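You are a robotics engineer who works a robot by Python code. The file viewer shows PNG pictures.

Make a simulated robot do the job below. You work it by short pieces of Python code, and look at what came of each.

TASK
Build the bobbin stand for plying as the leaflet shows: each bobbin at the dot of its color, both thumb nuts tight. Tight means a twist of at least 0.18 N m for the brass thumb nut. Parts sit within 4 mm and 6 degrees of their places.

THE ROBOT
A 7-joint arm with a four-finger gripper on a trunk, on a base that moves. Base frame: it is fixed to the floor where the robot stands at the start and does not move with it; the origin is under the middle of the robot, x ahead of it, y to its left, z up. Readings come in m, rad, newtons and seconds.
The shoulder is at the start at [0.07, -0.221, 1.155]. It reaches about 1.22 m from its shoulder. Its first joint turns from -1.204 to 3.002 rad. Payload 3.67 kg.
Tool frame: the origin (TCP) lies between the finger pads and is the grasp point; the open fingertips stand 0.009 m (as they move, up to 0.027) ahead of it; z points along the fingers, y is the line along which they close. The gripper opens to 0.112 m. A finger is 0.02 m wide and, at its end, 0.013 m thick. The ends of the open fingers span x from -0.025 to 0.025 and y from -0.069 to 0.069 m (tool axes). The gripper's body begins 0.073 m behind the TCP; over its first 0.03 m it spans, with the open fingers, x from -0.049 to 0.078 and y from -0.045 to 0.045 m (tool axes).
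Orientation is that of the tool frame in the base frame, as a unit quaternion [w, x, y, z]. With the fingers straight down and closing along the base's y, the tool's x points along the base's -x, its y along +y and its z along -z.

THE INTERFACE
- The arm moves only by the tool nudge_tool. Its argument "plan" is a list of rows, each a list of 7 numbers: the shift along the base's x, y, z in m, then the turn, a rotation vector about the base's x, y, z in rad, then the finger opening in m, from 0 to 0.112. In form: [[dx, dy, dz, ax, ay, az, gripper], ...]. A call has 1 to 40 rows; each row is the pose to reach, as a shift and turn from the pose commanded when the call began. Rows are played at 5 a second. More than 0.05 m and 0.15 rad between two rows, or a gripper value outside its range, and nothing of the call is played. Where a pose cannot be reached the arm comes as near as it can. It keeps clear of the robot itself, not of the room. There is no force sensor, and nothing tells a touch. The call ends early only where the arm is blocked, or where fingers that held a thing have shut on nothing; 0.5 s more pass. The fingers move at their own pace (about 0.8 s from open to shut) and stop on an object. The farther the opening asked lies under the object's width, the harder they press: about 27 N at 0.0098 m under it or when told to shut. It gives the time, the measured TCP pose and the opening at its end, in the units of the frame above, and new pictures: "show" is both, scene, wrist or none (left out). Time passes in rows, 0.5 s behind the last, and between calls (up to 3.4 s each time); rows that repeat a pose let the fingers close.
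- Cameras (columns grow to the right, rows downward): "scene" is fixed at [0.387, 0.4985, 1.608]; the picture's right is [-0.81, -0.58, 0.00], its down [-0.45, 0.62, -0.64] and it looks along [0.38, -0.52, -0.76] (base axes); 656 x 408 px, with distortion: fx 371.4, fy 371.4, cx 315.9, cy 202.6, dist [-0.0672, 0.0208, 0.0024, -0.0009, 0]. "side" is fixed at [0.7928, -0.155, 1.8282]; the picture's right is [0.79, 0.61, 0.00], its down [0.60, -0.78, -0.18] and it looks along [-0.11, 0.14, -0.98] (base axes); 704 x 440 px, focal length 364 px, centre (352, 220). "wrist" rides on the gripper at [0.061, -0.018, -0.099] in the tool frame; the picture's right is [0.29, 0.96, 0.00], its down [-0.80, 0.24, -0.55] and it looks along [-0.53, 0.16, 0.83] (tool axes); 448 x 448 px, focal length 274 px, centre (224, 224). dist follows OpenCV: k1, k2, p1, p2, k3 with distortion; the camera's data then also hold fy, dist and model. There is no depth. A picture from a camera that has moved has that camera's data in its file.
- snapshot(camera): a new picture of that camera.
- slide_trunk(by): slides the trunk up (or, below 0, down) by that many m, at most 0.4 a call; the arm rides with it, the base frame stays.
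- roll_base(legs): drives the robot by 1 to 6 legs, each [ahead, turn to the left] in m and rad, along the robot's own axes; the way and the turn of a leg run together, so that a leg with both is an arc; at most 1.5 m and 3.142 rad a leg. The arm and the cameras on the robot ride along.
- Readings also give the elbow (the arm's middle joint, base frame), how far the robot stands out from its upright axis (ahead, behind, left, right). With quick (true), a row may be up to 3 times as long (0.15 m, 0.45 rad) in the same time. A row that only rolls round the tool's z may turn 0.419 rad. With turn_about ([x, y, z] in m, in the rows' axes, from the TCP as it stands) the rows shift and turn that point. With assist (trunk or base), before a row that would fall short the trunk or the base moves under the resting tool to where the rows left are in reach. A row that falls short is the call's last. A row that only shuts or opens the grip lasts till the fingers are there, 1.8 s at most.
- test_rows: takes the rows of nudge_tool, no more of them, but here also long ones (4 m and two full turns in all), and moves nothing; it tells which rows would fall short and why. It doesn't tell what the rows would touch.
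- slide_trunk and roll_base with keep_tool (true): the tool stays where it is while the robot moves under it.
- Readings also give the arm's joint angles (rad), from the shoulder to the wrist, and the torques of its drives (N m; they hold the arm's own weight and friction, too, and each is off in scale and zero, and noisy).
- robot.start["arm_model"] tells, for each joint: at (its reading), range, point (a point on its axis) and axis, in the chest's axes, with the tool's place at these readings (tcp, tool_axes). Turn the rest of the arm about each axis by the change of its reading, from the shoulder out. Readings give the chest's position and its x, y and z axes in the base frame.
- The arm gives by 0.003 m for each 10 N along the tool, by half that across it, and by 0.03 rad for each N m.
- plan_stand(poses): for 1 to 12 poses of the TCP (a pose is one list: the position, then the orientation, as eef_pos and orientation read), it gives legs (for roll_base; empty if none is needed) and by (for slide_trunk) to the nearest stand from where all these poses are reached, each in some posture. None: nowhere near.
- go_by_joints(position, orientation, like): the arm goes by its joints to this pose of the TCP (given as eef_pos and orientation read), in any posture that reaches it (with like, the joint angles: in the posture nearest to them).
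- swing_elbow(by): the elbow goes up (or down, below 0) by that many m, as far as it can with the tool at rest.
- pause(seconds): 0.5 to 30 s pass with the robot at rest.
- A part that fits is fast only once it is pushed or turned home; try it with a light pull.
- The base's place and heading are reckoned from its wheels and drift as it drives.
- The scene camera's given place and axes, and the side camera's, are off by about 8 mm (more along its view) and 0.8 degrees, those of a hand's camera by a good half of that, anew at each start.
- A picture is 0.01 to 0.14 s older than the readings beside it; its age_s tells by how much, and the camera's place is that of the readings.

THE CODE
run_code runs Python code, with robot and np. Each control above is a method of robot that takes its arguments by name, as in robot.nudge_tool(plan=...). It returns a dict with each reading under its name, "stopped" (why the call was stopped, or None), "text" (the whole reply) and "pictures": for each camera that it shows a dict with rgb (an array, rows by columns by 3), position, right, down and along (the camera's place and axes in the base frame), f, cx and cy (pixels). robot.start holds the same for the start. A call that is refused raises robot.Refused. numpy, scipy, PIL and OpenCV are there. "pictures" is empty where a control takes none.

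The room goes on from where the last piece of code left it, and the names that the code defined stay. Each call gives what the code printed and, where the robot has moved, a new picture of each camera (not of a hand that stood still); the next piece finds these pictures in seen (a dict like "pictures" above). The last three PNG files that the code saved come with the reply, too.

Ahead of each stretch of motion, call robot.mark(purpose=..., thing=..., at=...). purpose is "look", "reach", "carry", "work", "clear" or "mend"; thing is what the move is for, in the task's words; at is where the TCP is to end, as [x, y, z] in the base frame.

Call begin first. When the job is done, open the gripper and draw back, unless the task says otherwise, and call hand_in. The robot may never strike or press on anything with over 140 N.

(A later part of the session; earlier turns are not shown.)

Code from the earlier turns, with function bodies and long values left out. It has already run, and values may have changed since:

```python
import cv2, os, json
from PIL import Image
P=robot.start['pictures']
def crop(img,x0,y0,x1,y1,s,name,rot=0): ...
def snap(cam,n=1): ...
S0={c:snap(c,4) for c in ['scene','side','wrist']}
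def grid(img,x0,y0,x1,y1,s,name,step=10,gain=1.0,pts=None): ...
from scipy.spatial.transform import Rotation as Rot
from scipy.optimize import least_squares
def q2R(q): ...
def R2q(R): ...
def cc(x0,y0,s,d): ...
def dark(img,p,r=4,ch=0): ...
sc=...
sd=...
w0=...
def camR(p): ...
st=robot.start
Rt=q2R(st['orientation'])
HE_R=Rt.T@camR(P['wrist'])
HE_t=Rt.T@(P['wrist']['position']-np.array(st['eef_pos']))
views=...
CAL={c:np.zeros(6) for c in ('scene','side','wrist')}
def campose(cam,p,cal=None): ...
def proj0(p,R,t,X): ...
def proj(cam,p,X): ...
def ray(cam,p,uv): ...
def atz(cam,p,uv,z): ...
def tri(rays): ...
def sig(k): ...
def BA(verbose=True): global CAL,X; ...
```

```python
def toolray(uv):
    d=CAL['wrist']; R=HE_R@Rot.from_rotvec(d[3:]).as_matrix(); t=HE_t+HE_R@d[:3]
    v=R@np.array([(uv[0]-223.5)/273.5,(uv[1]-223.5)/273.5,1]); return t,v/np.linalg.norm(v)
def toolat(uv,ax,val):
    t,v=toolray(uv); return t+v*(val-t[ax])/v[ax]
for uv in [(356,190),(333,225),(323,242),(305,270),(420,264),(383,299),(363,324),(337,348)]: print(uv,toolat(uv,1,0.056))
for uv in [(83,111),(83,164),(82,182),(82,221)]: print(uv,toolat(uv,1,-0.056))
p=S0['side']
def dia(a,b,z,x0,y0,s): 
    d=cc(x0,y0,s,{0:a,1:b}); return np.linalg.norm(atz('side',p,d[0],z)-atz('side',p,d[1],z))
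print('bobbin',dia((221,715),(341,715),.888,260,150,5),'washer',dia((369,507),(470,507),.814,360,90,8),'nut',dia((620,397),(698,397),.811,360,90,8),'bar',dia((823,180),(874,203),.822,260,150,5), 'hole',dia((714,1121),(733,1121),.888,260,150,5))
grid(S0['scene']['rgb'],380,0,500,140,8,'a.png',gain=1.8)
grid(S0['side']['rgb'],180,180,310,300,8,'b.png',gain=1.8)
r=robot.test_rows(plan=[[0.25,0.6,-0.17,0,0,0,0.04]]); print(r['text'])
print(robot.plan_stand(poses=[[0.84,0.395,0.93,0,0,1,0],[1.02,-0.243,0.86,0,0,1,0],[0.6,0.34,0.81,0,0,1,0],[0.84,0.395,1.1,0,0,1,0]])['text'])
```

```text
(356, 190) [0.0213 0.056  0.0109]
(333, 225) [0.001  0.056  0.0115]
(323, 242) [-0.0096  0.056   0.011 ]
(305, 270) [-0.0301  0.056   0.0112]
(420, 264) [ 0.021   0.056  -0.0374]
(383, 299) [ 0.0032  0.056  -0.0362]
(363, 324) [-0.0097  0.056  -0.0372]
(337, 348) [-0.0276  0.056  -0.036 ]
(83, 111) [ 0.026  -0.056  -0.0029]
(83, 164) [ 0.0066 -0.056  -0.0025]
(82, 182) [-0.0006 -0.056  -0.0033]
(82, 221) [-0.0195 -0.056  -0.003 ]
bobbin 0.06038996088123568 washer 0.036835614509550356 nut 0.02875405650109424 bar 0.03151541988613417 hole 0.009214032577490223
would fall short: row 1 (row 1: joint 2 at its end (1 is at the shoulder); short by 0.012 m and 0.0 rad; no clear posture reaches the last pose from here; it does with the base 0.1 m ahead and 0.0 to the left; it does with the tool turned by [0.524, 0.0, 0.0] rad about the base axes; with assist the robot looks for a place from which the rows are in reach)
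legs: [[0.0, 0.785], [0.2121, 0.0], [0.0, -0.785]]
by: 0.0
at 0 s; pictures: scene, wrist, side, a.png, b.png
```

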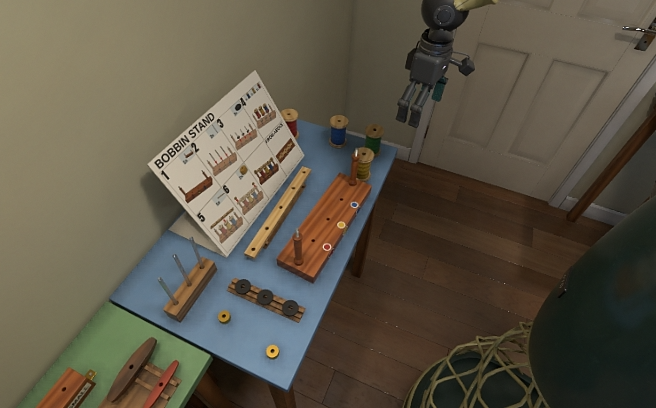

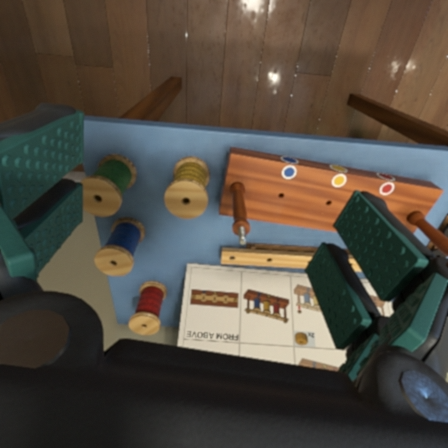

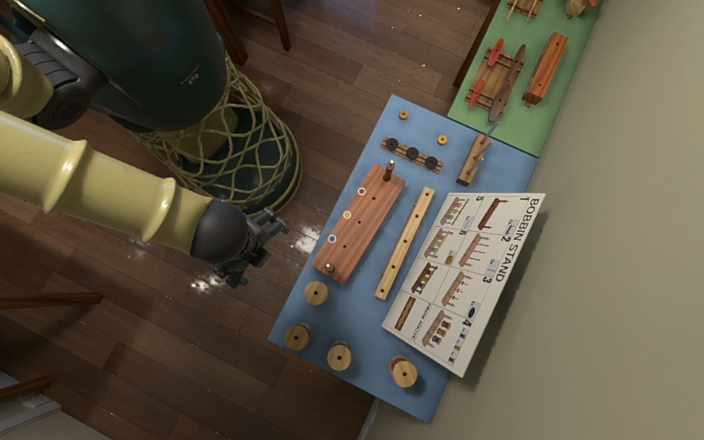

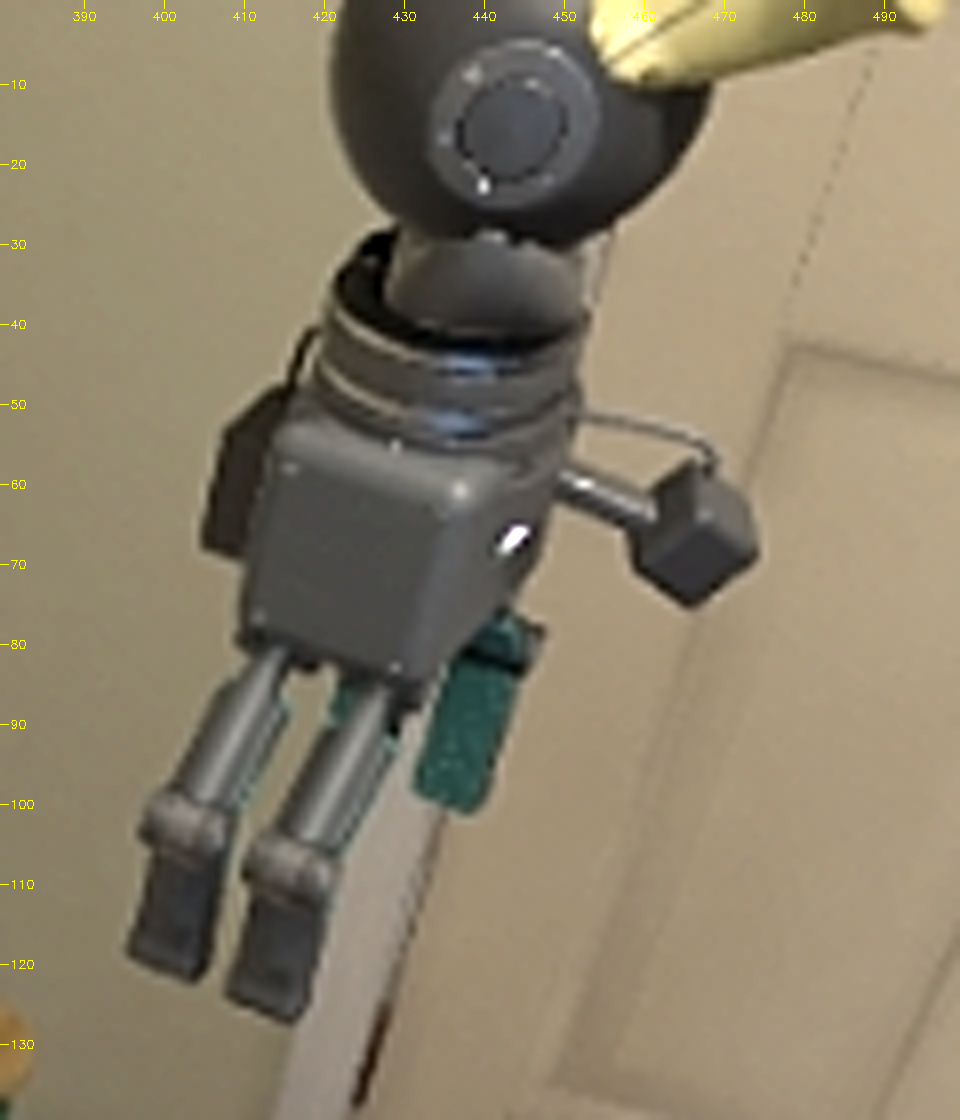

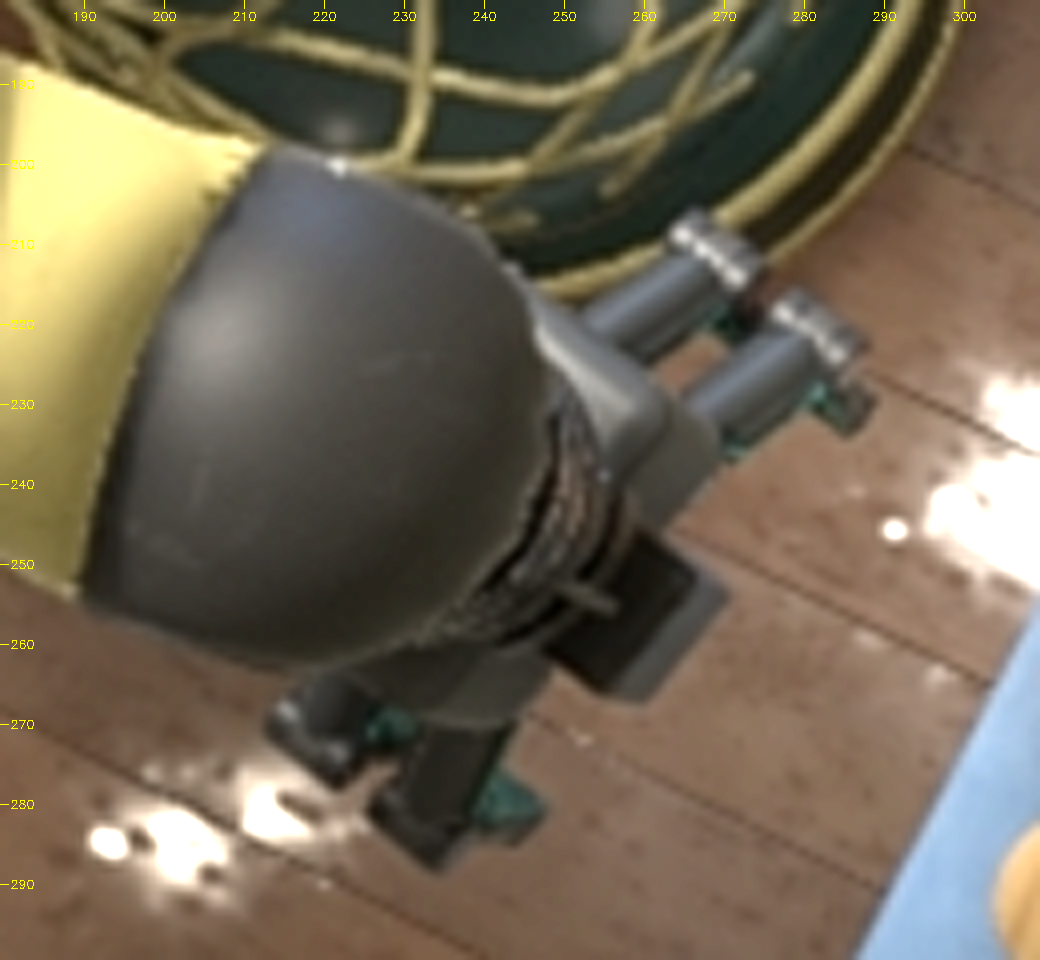

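```python
AM=robot.start['arm_model']; 
q_at=np.array(AM['at']); q_rng=np.array(AM['range']); a_pt=np.array(AM['point']); a_ax=np.array(AM['axis']); a_ax/=np.linalg.norm(a_ax,axis=1)[:,None]
def fk(q):
    R=np.eye(3); t=np.zeros(3); el=None
    for i in range(7):
        if i==3: el=R@a_pt[3]+t
        Ri=Rot.from_rotvec(a_ax[i]*(q[i]-q_at[i])).as_matrix()
        t=t+R@(a_pt[i]-Ri@a_pt[i]); R=R@Ri
    return R@np.array(AM['tcp'])+t, R@np.array(AM['tool_axes']).T, el
R0=np.diag([-1.,1,-1])
def Rz(a): return Rot.from_rotvec([0,0,a]).as_matrix()
def ori(yaw,tilt=0): return Rz(np.radians(yaw))@Rot.from_rotvec([0,-np.radians(tilt),0]).as_matrix()@R0
print(ori(0,30))
def ik(p,R,q0):
    mid=q_rng.mean(1); half=(q_rng[:,1]-q_rng[:,0])/2
    def f(q):
        pp,RR,_=fk(q); return np.concatenate([(pp-p)*100,Rot.from_matrix(RR@R.T).as_rotvec()*30,0.3*((q-mid)/half)**4,0.05*(q-q0)])
    s=least_squares(f,np.clip(q0,q_rng[:,0]+.01,q_rng[:,1]-.01),bounds=(q_rng[:,0],q_rng[:,1])); return s.x,np.linalg.norm(s.fun[:6])
poses=[('rod2',[.837,.395,.93],ori(12,30)),('rod2hi',[.837,.395,1.06],ori(12,30)),('hB',[.7125,-.082,.94],ori(7,30)),('hBhi',[.7125,-.082,1.05],ori(7,30)),('w2',[.636,.242,.83],ori(12)),('w0',[.76,.267,.83],ori(12)),('n0',[.744,.346,.82],ori(12)),('n1',[.606,.34,.82],ori(12)),('oR',[1.02,-.243,.89],ori(10)),('oRhi',[1.02,-.243,1.08],ori(10)),('oY',[.732,-.224,.89],ori(97)),('hBbob',[.7125,-.082,1.08],ori(97)),('bar',[.835,.032,.83],ori(102))]
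for ah,tu in [(0,0.4),(0.08,0.4),(0.12,0.3),(0.12,0.5),(0.05,0.6)]:
    b=np.array([ah*np.sin(tu)/tu,ah*(1-np.cos(tu))/tu,1.1557]); print(ah,tu,b)
    for n,p,R in poses:
        q,e=ik(Rz(-tu)@(np.array(p)-b),Rz(-tu)@R,q_at); print('  ',n,q.round(2),round(e,2),np.minimum(q-q_rng[:,0],q_rng[:,1]-q).min().round(2),(Rz(tu)@fk(q)[2]+b).round(2))
```

```text
[[-0.866  0.     0.5  ]
 [ 0.     1.     0.   ]
 [-0.5    0.    -0.866]]
0 0.4 [0.     0.     1.1557]
   rod2 [ 2.03  0.12  0.78  1.45 -1.56 -0.87  1.52] 0.0 0.53 [ 0.61 -0.03  1.36]
   rod2hi [ 2.16  0.15  0.84  1.43 -1.4  -0.97  1.37] 0.0 0.55 [ 0.58 -0.05  1.43]
   hB [ 2.61  0.09 -0.21  2.34  0.    0.25  0.06] 0.0 0.18 [ 0.44 -0.11  1.58]
   hBhi [ 2.84  0.04 -0.23  2.32 -0.3   0.01  0.36] 0.0 0.13 [ 0.34 -0.13  1.64]
   w2 [ 2.13  0.22  0.62  1.88 -1.1  -0.72  1.36] 0.0 0.62 [ 0.6  -0.09  1.4 ]
   w0 [ 2.05  0.2   0.59  1.57 -0.9  -0.82  1.04] 0.0 0.6 [ 0.62 -0.07  1.36]
   n0 [ 1.94  0.14  0.73  1.44 -0.98 -0.91  1.13] 0.0 0.54 [ 0.62 -0.03  1.32]
   n1 [ 2.    0.14  0.8   1.75 -1.16 -0.85  1.47] 0.0 0.54 [ 0.61 -0.03  1.35]
   oR [ 2.16  0.58  0.01  1.17 -0.4  -0.94 -0.03] 0.0 0.81 [ 0.61 -0.29  1.37]
   oRhi [ 2.36  0.43 -0.2   1.13 -0.17 -1.15 -0.16] 0.0 0.61 [ 0.57 -0.25  1.46]
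   oY [ 2.57  0.43 -0.31  2.04 -0.39 -0.44 -1.43] 0.0 0.4 [ 0.5  -0.27  1.53]
   hBbob [ 2.4   1.1   0.87  2.04 -1.23 -1.48 -0.5 ] 0.0 0.48 [ 0.5  -0.51  1.33]
   bar [ 2.15  0.52  0.41  1.68 -0.97 -0.78 -0.79] 0.0 0.82 [ 0.62 -0.25  1.38]
0.08 0.4 [0.0779 0.0158 1.1557]
   rod2 [ 2.08  0.15  0.82  1.65 -1.66 -0.92  1.71] 0.0 0.55 [ 0.68 -0.03  1.39]
   rod2hi [ 2.22  0.19  0.89  1.64 -1.48 -1.01  1.54] 0.0 0.59 [ 0.65 -0.06  1.45]
   hB [ 2.67  0.08 -0.21  2.51 -0.    0.37  0.06] 0.01 0.0 [ 0.49 -0.1   1.6 ]
   hBhi [ 2.93 -0.01 -0.25  2.49 -0.45  0.08  0.51] 0.01 0.02 [ 0.36 -0.11  1.66]
   w2 [ 2.15  0.23  0.66  2.05 -1.26 -0.7   1.59] 0.0 0.46 [ 0.68 -0.08  1.41]
   w0 [ 2.1   0.22  0.6   1.77 -1.02 -0.75  1.23] 0.0 0.62 [ 0.68 -0.07  1.39]
   n0 [ 2.    0.15  0.74  1.65 -1.07 -0.85  1.31] 0.0 0.55 [ 0.69 -0.02  1.35]
   n1 [ 2.01  0.14  0.84  1.91 -1.28 -0.84  1.68] 0.0 0.54 [ 0.69 -0.02  1.36]
   oR [ 2.31  0.52 -0.18  1.45 -0.29 -0.78 -0.08] 0.0 0.66 [ 0.66 -0.27  1.43]
   oRhi [ 2.45  0.24 -0.5   1.41  0.17 -1.02 -0.39] 0.0 0.52 [ 0.6  -0.16  1.52]
   oY [ 2.63  0.37 -0.4   2.22 -0.32 -0.32 -1.52] 0.0 0.29 [ 0.55 -0.24  1.56]
   hBbob [ 2.4   1.21  0.96  2.22 -1.25 -1.56 -0.38] 0.0 0.29 [ 0.56 -0.54  1.3 ]
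   bar [ 2.21  0.59  0.4   1.89 -1.15 -0.75 -0.59] 0.0 0.62 [ 0.68 -0.27  1.39]
0.12 0.3 [0.1182 0.0179 1.1557]
   rod2 [ 2.02  0.09  0.96  1.67 -1.73 -1.01  1.74] 0.0 0.49 [ 0.71 -0.05  1.36]
   rod2hi [ 2.18  0.11  1.02  1.65 -1.53 -1.07  1.58] 0.0 0.52 [ 0.68 -0.07  1.44]
   hB [ 2.68  0.2  -0.01  2.51  0.53  0.4  -0.5 ] 1.61 0.0 [ 0.53 -0.19  1.6 ]
   hBhi [ 2.96 -0.03 -0.1   2.51 -0.06  0.06  0.16] 0.79 0.0 [ 0.37 -0.12  1.66]
   w2 [ 2.07  0.18  0.81  2.07 -1.35 -0.8   1.69] 0.0 0.45 [ 0.71 -0.1   1.38]
   w0 [ 2.04  0.17  0.75  1.8  -1.14 -0.82  1.34] 0.0 0.57 [ 0.72 -0.09  1.37]
   n0 [ 1.93  0.1   0.89  1.67 -1.2  -0.94  1.41] 0.0 0.5 [ 0.73 -0.05  1.32]
   n1 [ 1.92  0.08  0.99  1.92 -1.38 -0.95  1.76] 0.0 0.48 [ 0.73 -0.04  1.31]
   oR [ 2.31  0.51 -0.03  1.52 -0.45 -0.77  0.05] 0.0 0.66 [ 0.67 -0.31  1.43]
   oRhi [ 2.5   0.24 -0.31  1.49 -0.   -0.98 -0.27] 0.0 0.46 [ 0.6  -0.21  1.54]
   oY [ 2.63  0.35 -0.28  2.28 -0.54 -0.31 -1.3 ] 0.0 0.24 [ 0.56 -0.27  1.56]
   hBbob [ 2.39  1.09  0.98  2.26 -1.21 -1.47 -0.35] 0.0 0.25 [ 0.57 -0.54  1.34]
   bar [ 2.19  0.49  0.48  1.94 -1.17 -0.73 -0.52] 0.0 0.58 [ 0.7  -0.27  1.4 ]
0.12 0.5 [0.1151 0.0294 1.1557]
   rod2 [ 2.15  0.25  0.74  1.82 -1.71 -0.91  1.85] 0.0 0.65 [ 0.72 -0.01  1.41]
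   rod2hi [ 2.28  0.31  0.85  1.8  -1.54 -1.03  1.66] 0.0 0.69 [ 0.7  -0.06  1.47]
   hB [ 2.71  0.17 -0.35  2.51 -0.03  0.27  0.02] 4.85 0.0 [ 0.54 -0.1   1.61]
   hBhi [ 2.92 -0.13 -0.48  2.51 -1.71  0.23  1.74] 3.82 0.0 [ 0.38 -0.02  1.65]
   w2 [ 2.21  0.29  0.58  2.19 -1.35 -0.64  1.76] 0.0 0.32 [ 0.72 -0.04  1.43]
   w0 [ 2.2   0.26  0.48  1.93 -1.03 -0.63  1.32] 0.0 0.58 [ 0.72 -0.03  1.43]
   n0 [ 2.1   0.2   0.61  1.82 -1.06 -0.72  1.4 ] 0.0 0.6 [0.72 0.01 1.39]
   n1 [ 2.1   0.18  0.74  2.05 -1.31 -0.74  1.82] 0.0 0.46 [0.72 0.03 1.39]
   oR [ 2.36  0.43 -0.51  1.61  0.13 -0.67 -0.43] 0.0 0.61 [ 0.7  -0.17  1.46]
   oRhi [ 2.44  0.16 -0.79  1.57  0.46 -1.01 -0.66] 0.0 0.52 [ 0.64 -0.06  1.53]
   oY [ 2.7   0.39 -0.61  2.33 -0.16 -0.23 -1.75] 0.0 0.18 [ 0.59 -0.21  1.57]
   hBbob [ 2.35  1.45  1.12  2.34 -1.28 -1.73 -0.29] 0.0 0.17 [ 0.6  -0.54  1.21]
   bar [ 2.27  0.84  0.41  2.04 -1.37 -0.86 -0.42] 0.0 0.47 [ 0.72 -0.32  1.36]
0.05 0.6 [0.0471 0.0146 1.1557]
   rod2 [ 2.2   0.28  0.57  1.72 -1.61 -0.79  1.75] 0.0 0.68 [0.65 0.01 1.43]
   rod2hi [ 2.3   0.38  0.71  1.71 -1.49 -0.97  1.55] 0.0 0.67 [ 0.64 -0.05  1.46]
   hB [ 2.62  0.04 -0.54  2.51 -0.52  0.43  0.58] 0.45 0.0 [ 0.49 -0.    1.59]
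   hBhi [ 2.82 -0.15 -0.64  2.51 -1.29  0.33  1.34] 0.01 0.01 [0.36 0.03 1.64]
   w2 [ 2.29  0.28  0.37  2.11 -1.11 -0.52  1.49] 0.0 0.41 [ 0.64 -0.01  1.46]
   w0 [ 2.23  0.28  0.31  1.83 -0.8  -0.59  1.07] 0.0 0.68 [ 0.65 -0.    1.43]
   n0 [ 2.14  0.24  0.44  1.72 -0.86 -0.68  1.18] 0.0 0.64 [0.66 0.04 1.4 ]
   n1 [ 2.17  0.22  0.55  1.98 -1.13 -0.64  1.61] 0.0 0.54 [0.65 0.04 1.42]
   oR [ 2.32  0.52 -0.55  1.44  0.14 -0.77 -0.41] 0.0 0.65 [ 0.67 -0.16  1.43]
   oRhi [ 2.38  0.27 -0.87  1.4   0.47 -1.08 -0.63] 0.0 0.58 [ 0.62 -0.06  1.5 ]
   oY [ 2.67  0.42 -0.69  2.22  0.02 -0.31 -1.9 ] 0.0 0.29 [ 0.56 -0.19  1.56]
   hBbob [ 2.81 -0.08 -0.63  2.23  0.39 -0.73 -1.98] 0.0 0.16 [0.38 0.   1.64]
   bar [ 2.28  0.95  0.39  1.92 -1.34 -0.93 -0.53] 0.0 0.6 [ 0.68 -0.33  1.33]
at 0 s; pictures: none, as the robot has not moved
```

```python
robot.mark(purpose='reach',thing='first steel rod',at=[0.85,0.29,0.93])
r=robot.roll_base(legs=[[0,0.35]]); print(r['text']); last=r
W=[]
def wsnap(n=3):
    p=snap('wrist',n); p['st']={k:v for k,v in last.items() if k!='pictures'}; W.append(p)
    Rt=q2R(last['orientation']); print('W',len(W)-1,'HE',Rt.T@(p['position']-np.array(last['eef_pos'])),Rot.from_matrix(HE_R.T@Rt.T@camR(p)).as_rotvec())
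    return p
p=wsnap()
grid(p['rgb'],0,0,448,448,3,'a.png',step=20,gain=1.2,pts=proj('wrist',p,np.array(list(X.values()))))
```

```text
clock: 2.0
eef_pos: [0.635, 0.0174, 1.1118]
orientation: [0.002, -0.179, 0.984, 0.0]
width: 0.1121
joint angles: [2.869, 0.199, 0.161, 2.105, -0.325, -0.817, 0.332]
joint torques: [20.33, -5.64, 6.99, -18.05, 0.18, 0.01, 0.25]
elbow: [0.3416, -0.2141, 1.637]
trunk travel left (down, up): [-0.603, 0.237]
robot x, y, heading: [0.0032, -0.0024, 0.367]
stands out: [0.666, 0.28, 0.3, 0.392]
chest position: [0.0015, -0.0013, 1.1557]
chest axes: [[0.9354, 0.3537, 0.0], [-0.3537, 0.9354, 0.0005], [0.0002, -0.0004, 1.0]]
W 0 HE [ 0.0601 -0.0202 -0.1004] [ 0.0025  0.0015 -0.0013]
at 2 s; pictures: scene, wrist, side, a.png
```

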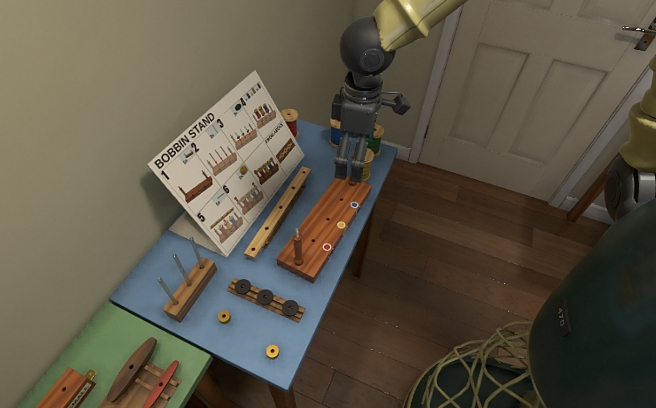

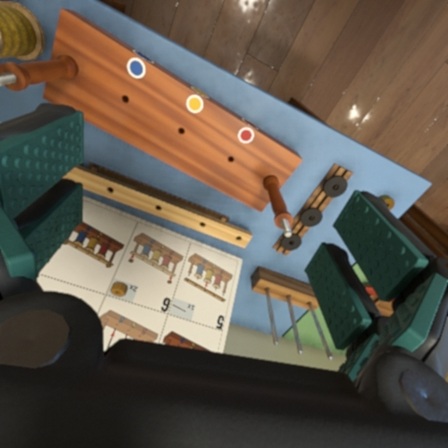

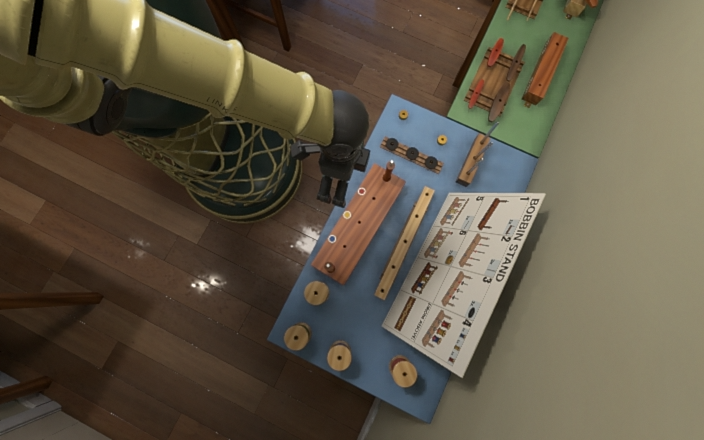

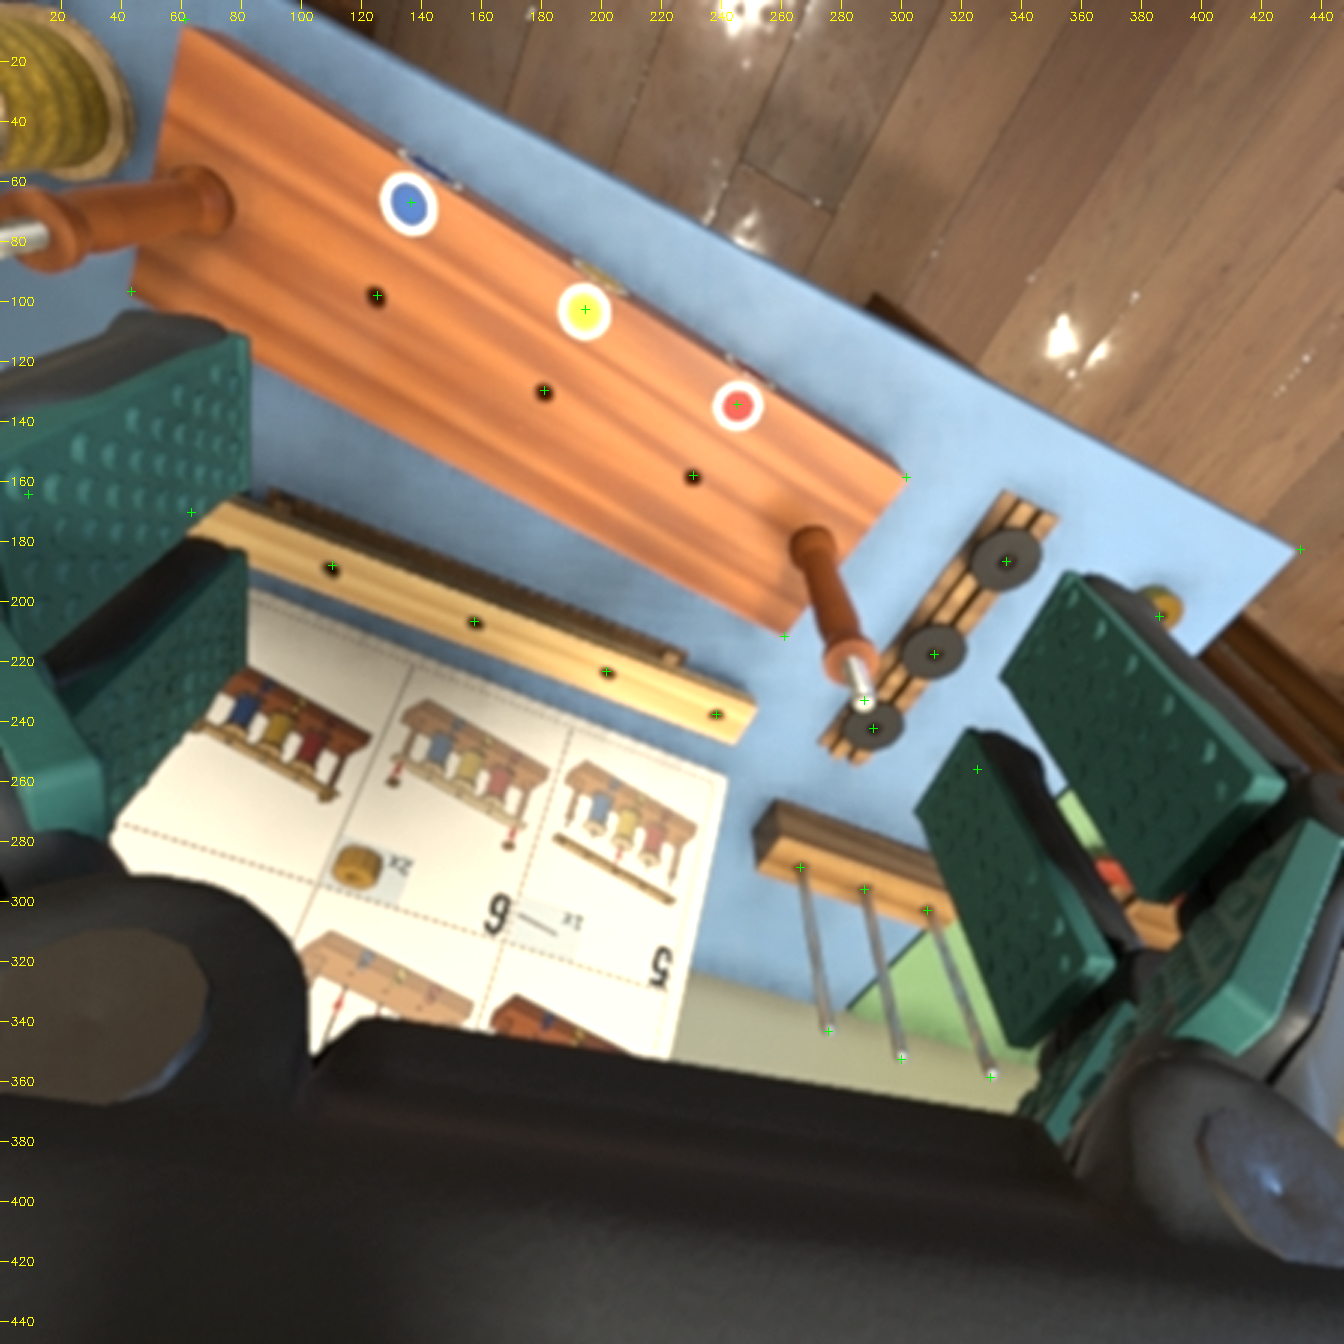

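```python
print({k:v for k,v in p.items() if k not in('rgb','st')})
print({k:v for k,v in seen['wrist'].items() if k not in('rgb','st')})
a=np.arctan2(0.3537,0.9354); print(Rz(a)@P['wrist']['position'],Rz(a)@camR(P['wrist']), Rz(a)@np.array(robot.start['eef_pos']))
grid(p['rgb'],290,180,390,290,10,'a.png',gain=1.6)
grid(p['rgb'],30,95,130,235,8,'b.png',gain=1.6)
grid(p['rgb'],240,255,350,375,10,'c.png',gain=1.3)
```

```text
{'position': array([ 0.5855, -0.0227,  1.212 ]), 'right': array([-0.6084,  0.7936, -0.0028]), 'down': array([0.6592, 0.5074, 0.555 ]), 'along': array([ 0.4419,  0.3358, -0.8319]), 'f': 273.5, 'cx': 224.0, 'cy': 224.0, 'age_s': 0.041, 'r': {'stopped': None, 'text': 'taken', 'taken': ''}}
{'position': array([ 0.5855, -0.0227,  1.212 ]), 'right': array([-0.6084,  0.7936, -0.0028]), 'down': array([0.6592, 0.5074, 0.555 ]), 'along': array([ 0.4419,  0.3358, -0.8319]), 'f': 273.5, 'cx': 224.0, 'cy': 224.0, 'age_s': 0.041}
[ 0.5868 -0.0218  1.2115] [[-0.6082  0.6592  0.4422]
 [ 0.7938  0.5066  0.3366]
 [-0.0021  0.5557 -0.8314]] [0.6366 0.0163 1.1125]
at 2 s; pictures: a.png, b.png, c.png
```

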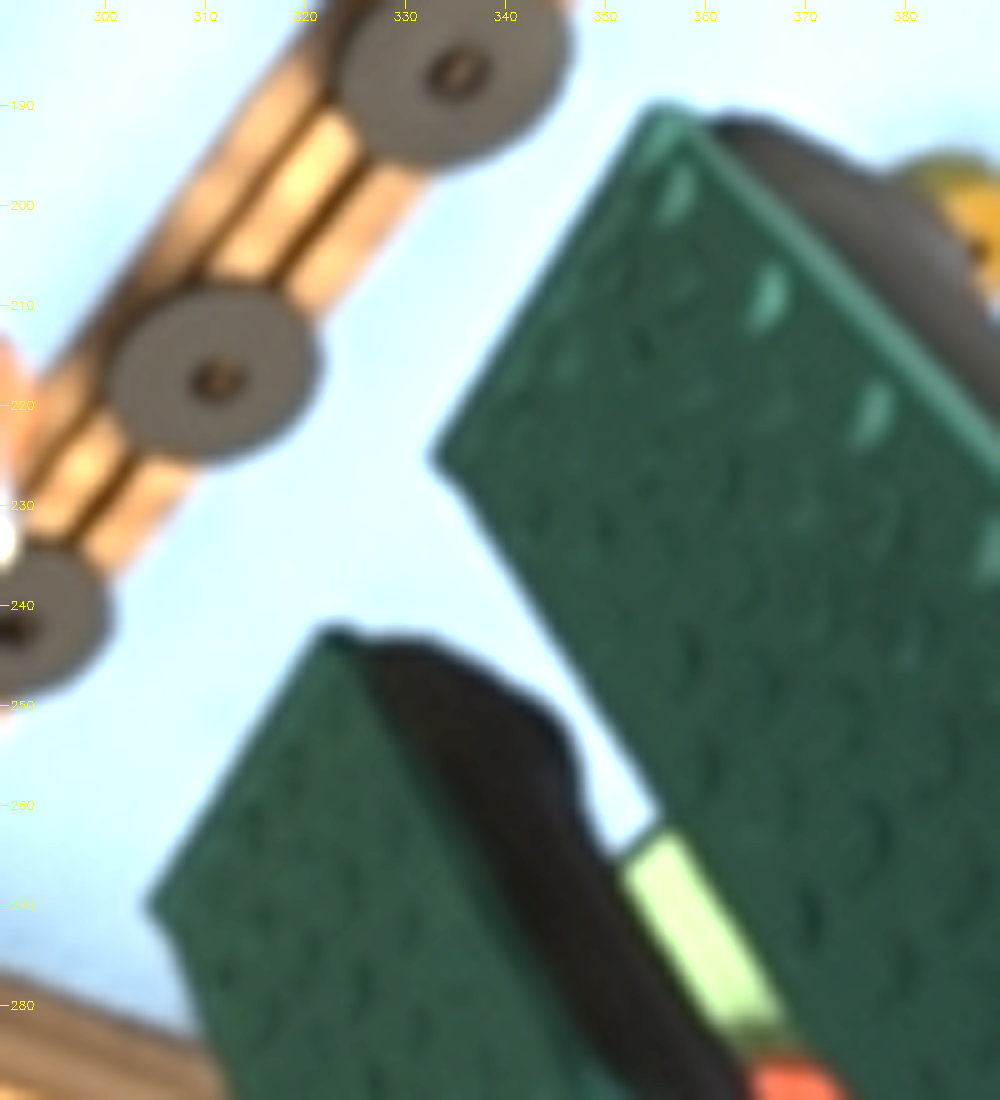

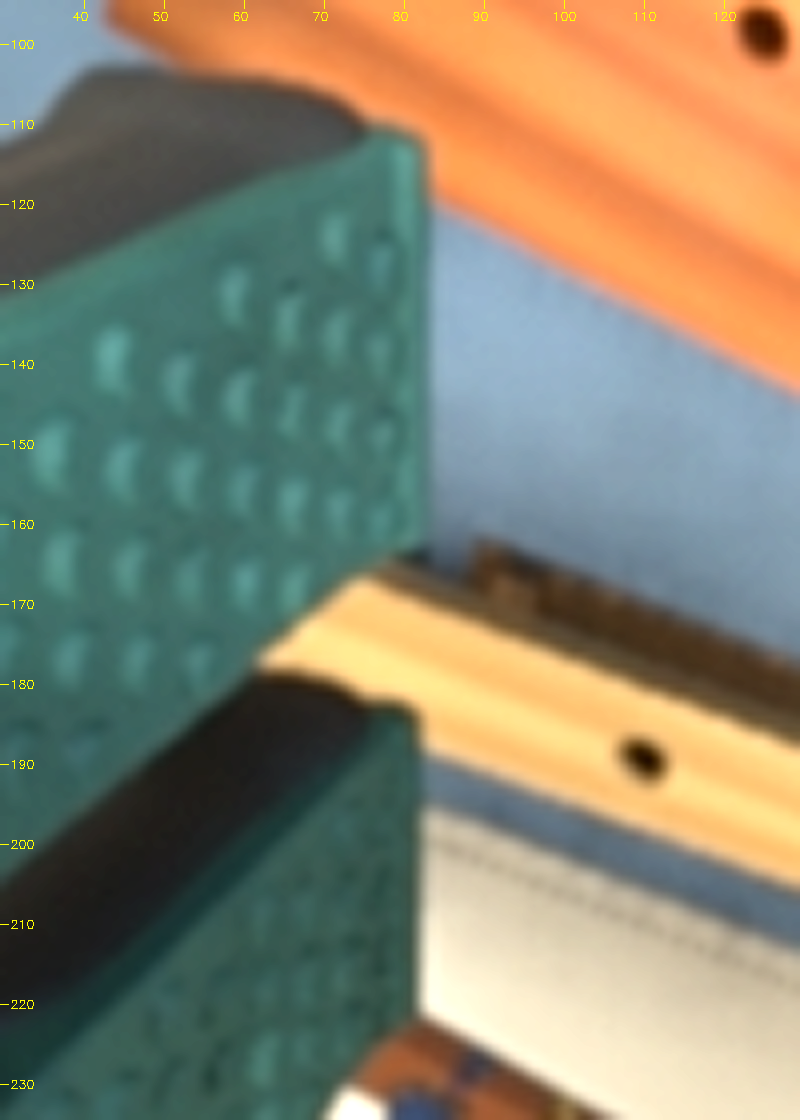

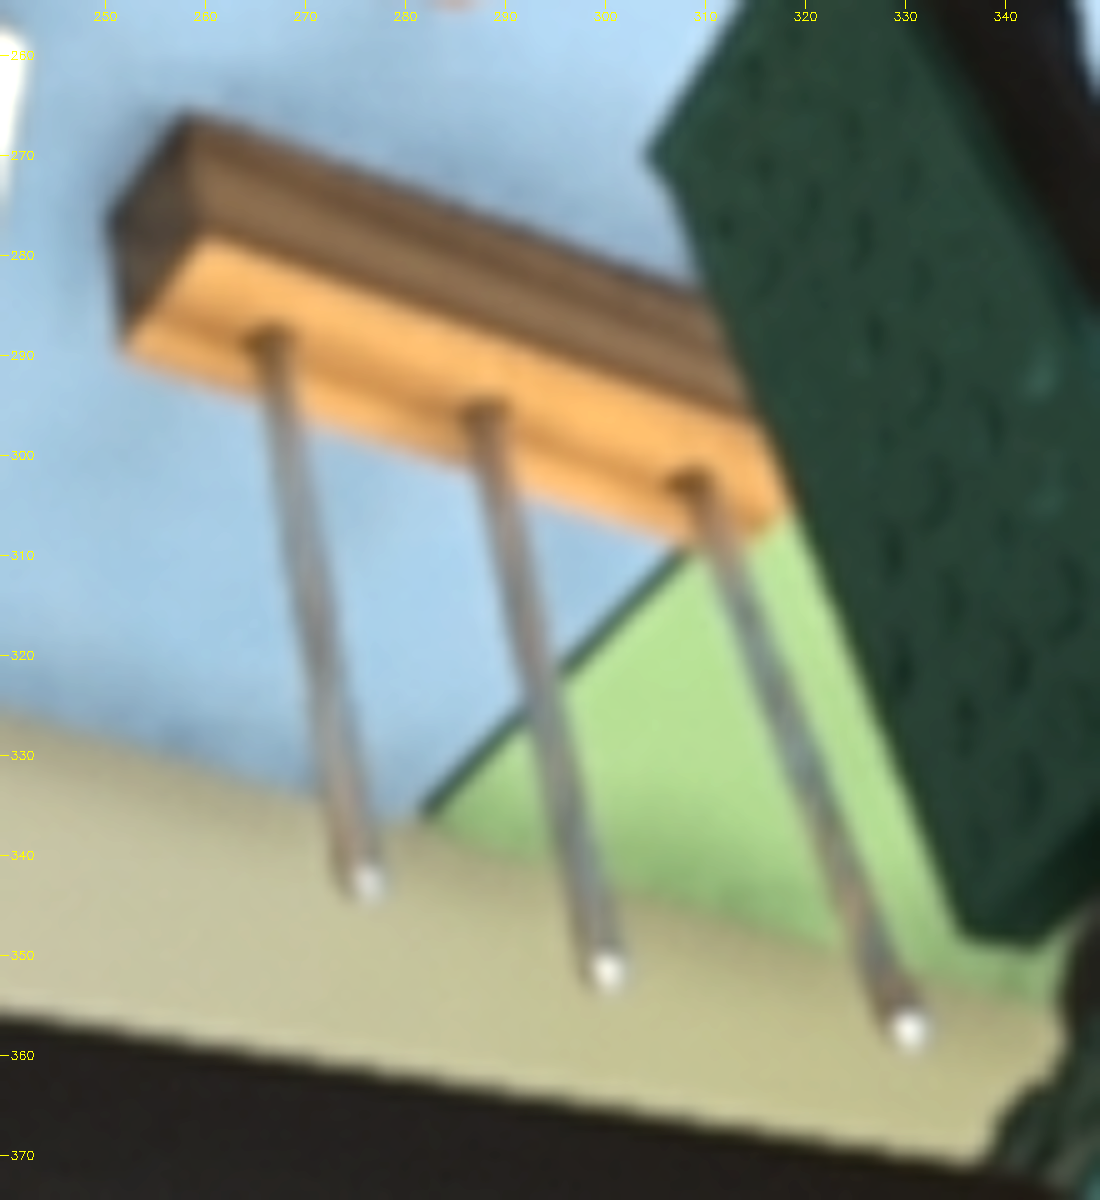

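```python
HE_t=np.array([0.0607,-0.0182,-0.099]); al=np.array([-0.5318,0.1595,0.8317]); al/=np.linalg.norm(al); ri=np.array([al[1],-al[0],0]); ri/=np.linalg.norm(ri); HE_R=np.stack([ri,np.cross(al,ri),al],1); print(HE_R)
FP=np.array([[x,y,0.009] for y in (0.056,-0.056) for x in (.025,.005,-.005,-.025)])
FU=np.array([(355.0,189.0),(332.3,225.2),(322.3,241.6),(303.8,270.2),(83.5,110.5),(83,162),(82.3,182.5),(82,221.5)])
pw=dict(f=273.5,cx=224,cy=224)
def tproj(Xt,d=None):
    d=CAL['wrist'] if d is None else d
    return proj0(pw,HE_R@Rot.from_rotvec(d[3:]).as_matrix(),HE_t+HE_R@d[:3],Xt)
s=least_squares(lambda d: np.concatenate([(tproj(FP,d)-FU).ravel()/0.7,d/np.array([.003,.003,.005,.005,.005,.005])]),np.zeros(6),x_scale=.001)
print(s.x,HE_R@s.x[:3],tproj(FP,s.x)-FU)
```

```text
[[ 0.2873 -0.7967 -0.5318]
 [ 0.9578  0.2389  0.1595]
 [ 0.     -0.5552  0.8317]]
[ 0.0039  0.0006  0.0033 -0.002   0.0026  0.0068] [-0.0011  0.0044  0.0024] [[ 0.144  -0.3853]
 [-0.1944  0.3609]
 [-0.3345  0.2222]
 [ 0.1341  0.5387]
 [-0.1144  0.0972]
 [-0.133  -0.7804]
 [ 0.3437  0.5217]
 [ 0.2537 -0.4076]]
at 2 s; pictures: none, as the robot has not moved
```

```python
from scipy.ndimage import map_coordinates, gaussian_filter1d
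def samp(img,uv): return np.stack([map_coordinates(img[:,:,c].astype(float),[uv[:,1],uv[:,0]],order=1,mode='nearest') for c in range(3)],1)
def circ(pf,img,c,r0,dr,wv=None,ang=None,fixr=False,B=np.eye(3),it=3):
    # pf projects 3D->px; circle in the plane B[:,0],B[:,1]; wv: colour weights whose outward gradient is positive
    c=np.array(c,float); r=r0
    A=np.radians(np.arange(0,360,5) if ang is None else np.array(ang)); U=np.stack([np.cos(A),np.sin(A)],1)
    for i in range(it):
        rs=np.linspace(max(r-dr,0.0003),r+dr,61)
        pts=c+(U[:,None,:]*rs[None,:,None])@B[:,:2].T
        v=samp(img,pf(pts.reshape(-1,3))).reshape(len(A),len(rs),3)
        pxs=np.linalg.norm(pf(pts[0,-1])-pf(pts[0,0]))/60
        g=gaussian_filter1d(v,max(0.6/pxs,1),axis=1,order=1,mode='nearest')
        g=np.linalg.norm(g,axis=2) if wv is None else g@np.array(wv,float)
        e=U*rs[g.argmax(1)][:,None]
        s=least_squares(lambda x: np.append(np.linalg.norm(e-x[:2],axis=1)-(r0 if fixr else x[2]),(x[2]-r0)*0.1),[0,0,r],loss='cauchy',f_scale=0.0003,x_scale=.001)
        c=c+B[:,:2]@s.x[:2]; r=s.x[2]; dr*=0.8
    return c,r,np.median(np.abs(s.fun))
LM={'h':(0.004,0.003,(1,0.5,0)),'b':(0.0045,0.003,(1,1,0)),'o':(0.0045,0.003,(1,1,0)),'d':(0.0112,0.0025,(0,-0.5,-1)),'w':(0.018,0.003,(1,1,1)),'n':(0.004,0.003,(1,1,0))}
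def meas(cam,p,keys,pf=None,vb=True):
    pf=pf or (lambda Z: proj(cam,p,Z)); o={}
    for k in keys:
        r0,dr,wv=LM[k[0]]; c,r,e=circ(pf,p['rgb'],X[k],r0,dr,wv); o[k]=pf(c)[0]
        if vb: print(k,((c-X[k])*1000).round(1)[:2],'r',round(r*1000,2),'e',round(e*1000,2),end=' | ')
    if vb: print()
    return o
for v in views[:2]: v['obs'].update(meas(v['cam'],v['p'],['dB','dY','dR','w0','w1','w2']))
views[2]['obs'].update(meas('wrist',views[2]['p'],['dB','dY','dR'])); views[2]['sg']=[.003,.003,.0007,.0012,.0012,.005]
o=meas('wrist',p,['dB','dY','dR','hB','hY','hR','b1','b2','b3','b4','w1','w2'])
o.update(cc(240,255,10,dict(rt0=(361,880),rt1=(603,970),rt2=(903,1027),rb0=(270,347),rb1=(484,412),rb2=(697,492))))
o.update(cc(0,0,3,dict(sR=(864,701),c3=(907,476),c2=(785,634),t1=(1297,548))))
views.append(dict(cam='wrist',p=p,obs=o))
GROUPS=[(['hB','hY','hR','c0','c1','c2','c3'],.0003),(['dB','dY','dR'],.0001),(['b0','b1','b2','b3','b4'],.0002),(['oR','oB','oG','oY'],.0003),(['w0','w1','w2'],.0002),(['n0','n1'],.0003),(['t0','t1'],.0003),(['rb0','rb1','rb2'],.0003),(['sB','sR'],.0003),(['rt0','rt1','rt2'],.0003)]
def BA(verbose=True,show=None):
    global CAL,X
    names=sorted({k for v in views for k in v['obs'] if sum(k in w['obs'] for w in views)>=2})
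    X0=np.array([X[k] if k in X else tri([ray(v['cam'],v['p'],v['obs'][k]) for v in views if k in v['obs']]) for k in names])
    idx={k:i for i,k in enumerate(names)}
    nv=len(views)
    def un(x): return {c:x[6*i:6*i+6] for i,c in enumerate(('scene','side','wrist'))}, x[18:18+6*nv].reshape(-1,6), x[18+6*nv:].reshape(-1,3)
    pre=[]
    for v in views:
        ks=[k for k in v['obs'] if k in idx]
        pre.append((ks,[idx[k] for k in ks],np.array([v['obs'][k] for k in ks]),np.array([sig(k) for k in ks])[:,None]*v.get('s',1),camR(v['p'])))
    def res(x,rep=False):
        cal,dv,Xs=un(x); out=[]
        RC={c:cv2.Rodrigues(cal[c][3:])[0] for c in cal}
        for v,d,(ks,ii,ob,sg,Rn) in zip(views,dv,pre):
            R=cv2.Rodrigues(d[3:])[0]@Rn; t=v['p']['position']+d[:3]+R@cal[v['cam']][:3]; R=R@RC[v['cam']]
            e=proj0(v['p'],R,t,Xs[ii])-ob
            out.append((e/sg).ravel())
            out.append(d/(np.array(v.get('sg',[.0006]*3+[.0012]*3)) if v['cam']=='wrist' else 1e-5))
            if rep:
                v['p']['dv']=d.copy()
                if verbose: print(v['cam'],'rms',np.sqrt((e**2).mean()).round(2),(d*1000).round(1),{k:ee.round(1).tolist() for k,ee in zip(ks,e) if np.abs(ee).max()>2.5*sig(k)})
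        for c in cal: out.append(cal[c]/(np.array([.005,.005,.008,.009,.009,.009])*(0.6 if c=='wrist' else 1)))
        out.append((tproj(FP,cal['wrist'])-FU).ravel()/1.0)
        for grp,s in GROUPS:
            z=Xs[[idx[k] for k in grp if k in idx],2]; out.append((z-z.mean())/s)
        return np.concatenate(out)
    x0=np.concatenate([CAL['scene'],CAL['side'],CAL['wrist'],np.zeros(6*nv),X0.ravel()])
    s=least_squares(res,x0,x_scale=0.001,loss='soft_l1',f_scale=2)
    CAL,dv,Xs=un(s.x); X.update(dict(zip(names,Xs)))
    cov=np.linalg.inv(s.jac.T@s.jac); sd_=np.sqrt(np.diag(cov)); cs,_,xs=un(sd_)
    res(s.x,True)
    if verbose:
        for c in CAL: print(c,CAL[c],cs[c])
        for k,e in zip(names,xs): 
            if show is None or k[0] in show: print(k,X[k],(e*1000).round(1))
def campose(cam,p,cal=None):
    d=(cal or CAL)[cam]; dv=p.get('dv',np.zeros(6)); R=cv2.Rodrigues(dv[3:])[0]@camR(p)
    return R@cv2.Rodrigues(d[3:])[0], np.array(p['position'])+dv[:3]+R@d[:3]
BA()
```

```text
dB [-0.1 -0.4] r 11.2 e 0.1 | dY [ 0.4 -0.1] r 11.23 e 0.11 | dR [ 0.2 -0.3] r 11.4 e 0.26 | w0 [-0.6  1.4] r 19.89 e 0.3 | w1 [-0.7  1.5] r 20.01 e 0.21 | w2 [-0.8  1.8] r 20.02 e 0.27 | 
dB [-0.3 -0.2] r 11.45 e 0.13 | dY [-0.1 -0.2] r 11.55 e 0.11 | dR [0.1 0.3] r 11.4 e 0.19 | w0 [ 0.6 -1.6] r 19.33 e 0.15 | w1 [ 0.7 -1.4] r 19.24 e 0.15 | w2 [ 0.1 -1.1] r 19.12 e 0.16 | 
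dB [0.2 0.3] r 11.23 e 0.05 | dY [0.1 0.4] r 11.37 e 0.07 | dR [0.  0.2] r 11.41 e 0.13 | 
dB [1.3 0.1] r 11.07 e 0.06 | dY [1.  0.7] r 11.26 e 0.04 | dR [0.6 1. ] r 11.25 e 0.05 | hB [1.1 0.2] r 3.85 e 0.06 | hY [1.1 0.8] r 3.66 e 0.07 | hR [1.  0.8] r 3.68 e 0.06 | b1 [2.2 1. ] r 3.95 e 0.07 | b2 [0.9 1.1] r 3.77 e 0.06 | b3 [0.7 1.5] r 3.79 e 0.08 | b4 [0.4 0.8] r 3.77 e 0.11 | w1 [ 0.4 -2. ] r 20.42 e 0.24 | w2 [ 0.2 -1.2] r 20.14 e 0.26 | 
scene rms 0.2 [-0.  0. -0. -0.  0.  0.] {}
side rms 0.25 [-0. -0. -0.  0.  0.  0.] {}
wrist rms 0.17 [-0.  -0.   0.   0.  -0.3  3.1] {}
wrist rms 0.18 [ 0.1 -0.   0.   0.3  0.1 -0.4] {}
scene [ 0.001   0.0046 -0.0069 -0.0023  0.0025 -0.0092] [0.003  0.0029 0.0056 0.0027 0.0031 0.0029]
side [-0.0014  0.0001  0.0096  0.0064  0.003  -0.007 ] [0.0035 0.0034 0.0053 0.0036 0.0037 0.003 ]
wrist [ 0.0033 -0.0005  0.0032 -0.011   0.006   0.0074] [0.0004 0.0004 0.0003 0.003  0.0029 0.0022]
b0 [ 0.8637 -0.1083  0.8215] [2.6 1.5 3.3]
b1 [ 0.8492 -0.0392  0.8215] [2.5 1.3 3.3]
b2 [0.833  0.0373 0.8215] [2.4 1.4 3.3]
b3 [0.8166 0.1141 0.8215] [2.3 1.7 3.3]
b4 [0.8024 0.1828 0.8215] [2.2 2.1 3.3]
c0 [ 0.7724 -0.1606  0.832 ] [2.3 1.9 3.2]
c1 [ 0.6686 -0.1734  0.832 ] [1.7 1.8 3.2]
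c2 [0.7324 0.1732 0.832 ] [2.  2.3 3.2]
c3 [0.6303 0.1602 0.832 ] [1.4 2.  3.2]
dB [ 0.6712 -0.0821  0.8328] [1.3 1.1 3.2]
dR [0.6532 0.0737 0.8328] [1.3 1.3 3.2]
dY [ 0.6622 -0.0041  0.8328] [1.3 1.  3.2]
hB [ 0.7107 -0.0774  0.8321] [1.5 1.2 3.2]
hR [0.6923 0.0783 0.832 ] [1.5 1.4 3.2]
hY [0.7014 0.0004 0.832 ] [1.5 1.1 3.2]
lf [ 0.9195 -0.184   0.802 ] [3.7 2.3 4.5]
lt0 [ 1.0694 -0.158   1.0638] [4.5 2.4 3.5]
lt1 [0.9993 0.258  1.0646] [3.9 3.1 3. ]
n0 [0.7414 0.3501 0.8109] [2.2 3.3 3.7]
n1 [0.6038 0.3443 0.8109] [1.7 3.3 3.7]
oB [ 0.8726 -0.3037  0.8864] [2.8 2.6 2.8]
oG [ 0.7603 -0.332   0.8864] [2.  2.7 2.8]
oR [ 1.0206 -0.2366  0.8864] [3.9 2.3 2.8]
oY [ 0.7306 -0.2185  0.8865] [1.7 1.9 2.8]
rb0 [0.859  0.2995 0.8367] [3.  3.2 3.5]
rb1 [0.8482 0.3482 0.8367] [2.9 3.5 3.5]
rb2 [0.8378 0.3986 0.8367] [2.9 3.9 3.5]
rt0 [0.8567 0.2957 0.954 ] [2.8 3.  2.5]
rt1 [0.8519 0.3466 0.954 ] [2.8 3.4 2.5]
rt2 [0.8335 0.3998 0.954 ] [2.7 3.8 2.5]
sB [ 0.7185 -0.1469  0.9646] [1.8 1.6 2.4]
sR [0.6841 0.1479 0.9646] [1.5 1.9 2.4]
t0 [ 0.6995 -0.3999  0.7953] [2.5 3.9 4. ]
t1 [0.5318 0.3816 0.7953] [1.8 3.7 4. ]
w0 [0.7576 0.2712 0.8099] [2.2 2.8 3.4]
w1 [0.6979 0.2601 0.8099] [1.7 2.7 3.4]
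w2 [0.6336 0.2467 0.8099] [1.5 2.5 3.4]
at 2 s; pictures: none, as the robot has not moved
```

```python
def toolpose(p,corr=True):
    dv=p.get('dv',np.zeros(6)) if corr else np.zeros(6)
    R=cv2.Rodrigues(dv[3:])[0]@camR(p)@HE_R.T
    return p['position']+dv[:3]-R@HE_t,R
CP=(toolpose(W[0],False)[0]+np.array(last['eef_pos']))/2; CR=Rz(np.arctan2(0.3537,0.9354))@R0; CG=0.112
print(CP,Rot.from_matrix(toolpose(W[0],False)[1]@CR.T).as_rotvec())
def rv(R): return Rot.from_matrix(R).as_rotvec()
def Rv(v): return Rot.from_rotvec(v).as_matrix()
def mkrows(wps,smooth=0.5):
    # wps: (pos,R,grip,speed); straight legs in time, corners rounded by a moving average
    K=[np.array([0,0,0,0,0,0,CG])]; T=[0]; Rp=CR
    for pos,R,g,v in wps:
        R=Rp if R is None else R; g=K[-1][6] if g is None else g
        k=np.concatenate([np.array(pos)-CP,rv(R@CR.T),[g]])
        T.append(T[-1]+max(np.linalg.norm(k[:3]-K[-1][:3])/v,np.linalg.norm(k[3:6]-K[-1][3:6])/0.65,0.1)); K.append(k); Rp=R
    K=np.array(K); n=int(np.ceil((T[-1]+smooth)/0.2-0.2)); rows=[]
    for t in np.linspace(0,T[-1]+smooth,max(n,1)+1)[1:]:
        ts=np.linspace(t-smooth,t,21); rows.append([float(np.interp(ts,T,K[:,j]).mean()) for j in range(7)])
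    for r_ in rows: r_[6]=min(max(r_[6],0),0.112)
    return rows
LOG=[]
def play(rows,test=True,**kw):
    global CP,CR,CG,last
    if test:
        t=robot.test_rows(plan=rows)['text']
        if 'would fall short' in t: print(t); raise RuntimeError('short')
    r=robot.nudge_tool(plan=rows,**kw); last=r
    CP=CP+np.array(rows[-1][:3]); CR=Rv(rows[-1][3:6])@CR; CG=rows[-1][6]
    LOG.append((CP.copy(),CR.copy(),{k:v for k,v in r.items() if k!='pictures'}))
    print('t',r['clock'],'n',len(rows),'cmd',CP,'err mm',((np.array(r['eef_pos'])-CP)*1000).round(1),'mrad',(rv(q2R(r['orientation'])@CR.T)*1000).round(0),'w',r['width'],'chest z',r['chest position'][2]); print('  q',r['joint angles'],'tau',r['joint torques'])
    if r['stopped']: print('STOPPED',r['text'])
    return r
def move(*wps,smooth=0.5,**kw): return play(mkrows(wps,smooth),**kw)
def grip(g): return play([[0,0,0,0,0,0,g]],test=False)
def wsnap(n=3):
    p=snap('wrist',n); p['st']={k:v for k,v in last.items() if k!='pictures'}; p['CP']=CP.copy(); p['CR']=CR.copy(); W.append(p)
    t,R=toolpose(p); print('W',len(W)-1,'cam-based err mm',((t-CP)*1000).round(1),'mrad',(rv(R@CR.T)*1000).round(1))
    return p
def wshow(p,name='a.png',gain=1.2,extra=None):
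    Z=np.array(list(X.values())); Z=Z[(Z-p['position'])@p['along']>0.03]
    grid(p['rgb'],0,0,448,448,3,name,step=20,gain=gain,pts=proj('wrist',p,Z))
robot.mark(purpose='reach',thing='first steel rod',at=[0.857,0.297,0.925])
r=move(([0.715,0.18,1.07],ori(16,10),0.07,0.18)); print(r['text'])
p=wsnap(); wshow(p)
```

```text
[0.6355 0.0165 1.1124] [-0.0024 -0.0015  0.0012]
t 4.1 n 8 cmd [0.715 0.18  1.07 ] err mm [ 0.8 -0.1  0.7] mrad [-0.  0.  1.] w 0.0716 chest z 1.1557
  q [2.655, -0.035, 0.255, 1.868, -0.241, -0.642, 0.496] tau [27.48, 7.64, 4.3, -18.82, 0.09, 0.23, 0.26]
clock: 4.1
eef_pos: [0.7158, 0.1799, 1.0707]
orientation: [0.086, -0.139, 0.986, 0.012]
width: 0.0716
joint angles: [2.655, -0.035, 0.255, 1.868, -0.241, -0.642, 0.496]
joint torques: [27.48, 7.64, 4.3, -18.82, 0.09, 0.23, 0.26]
elbow: [0.388, -0.0623, 1.5953]
joints allow a turn about the tool's z of: [1.222, -4.189]
trunk travel left (down, up): [-0.603, 0.237]
robot x, y, heading: [0.0032, -0.0024, 0.367]
stands out: [0.768, 0.28, 0.3, 0.3]
chest position: [0.0016, -0.0012, 1.1557]
chest axes: [[0.9354, 0.3535, -0.0002], [-0.3535, 0.9354, 0.0004], [0.0003, -0.0003, 1.0]]
W 1 cam-based err mm [ 2.   0.9 -1.1] mrad [-2.2  4.1  3.3]
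at 4 s; pictures: scene, wrist, side, a.png
```

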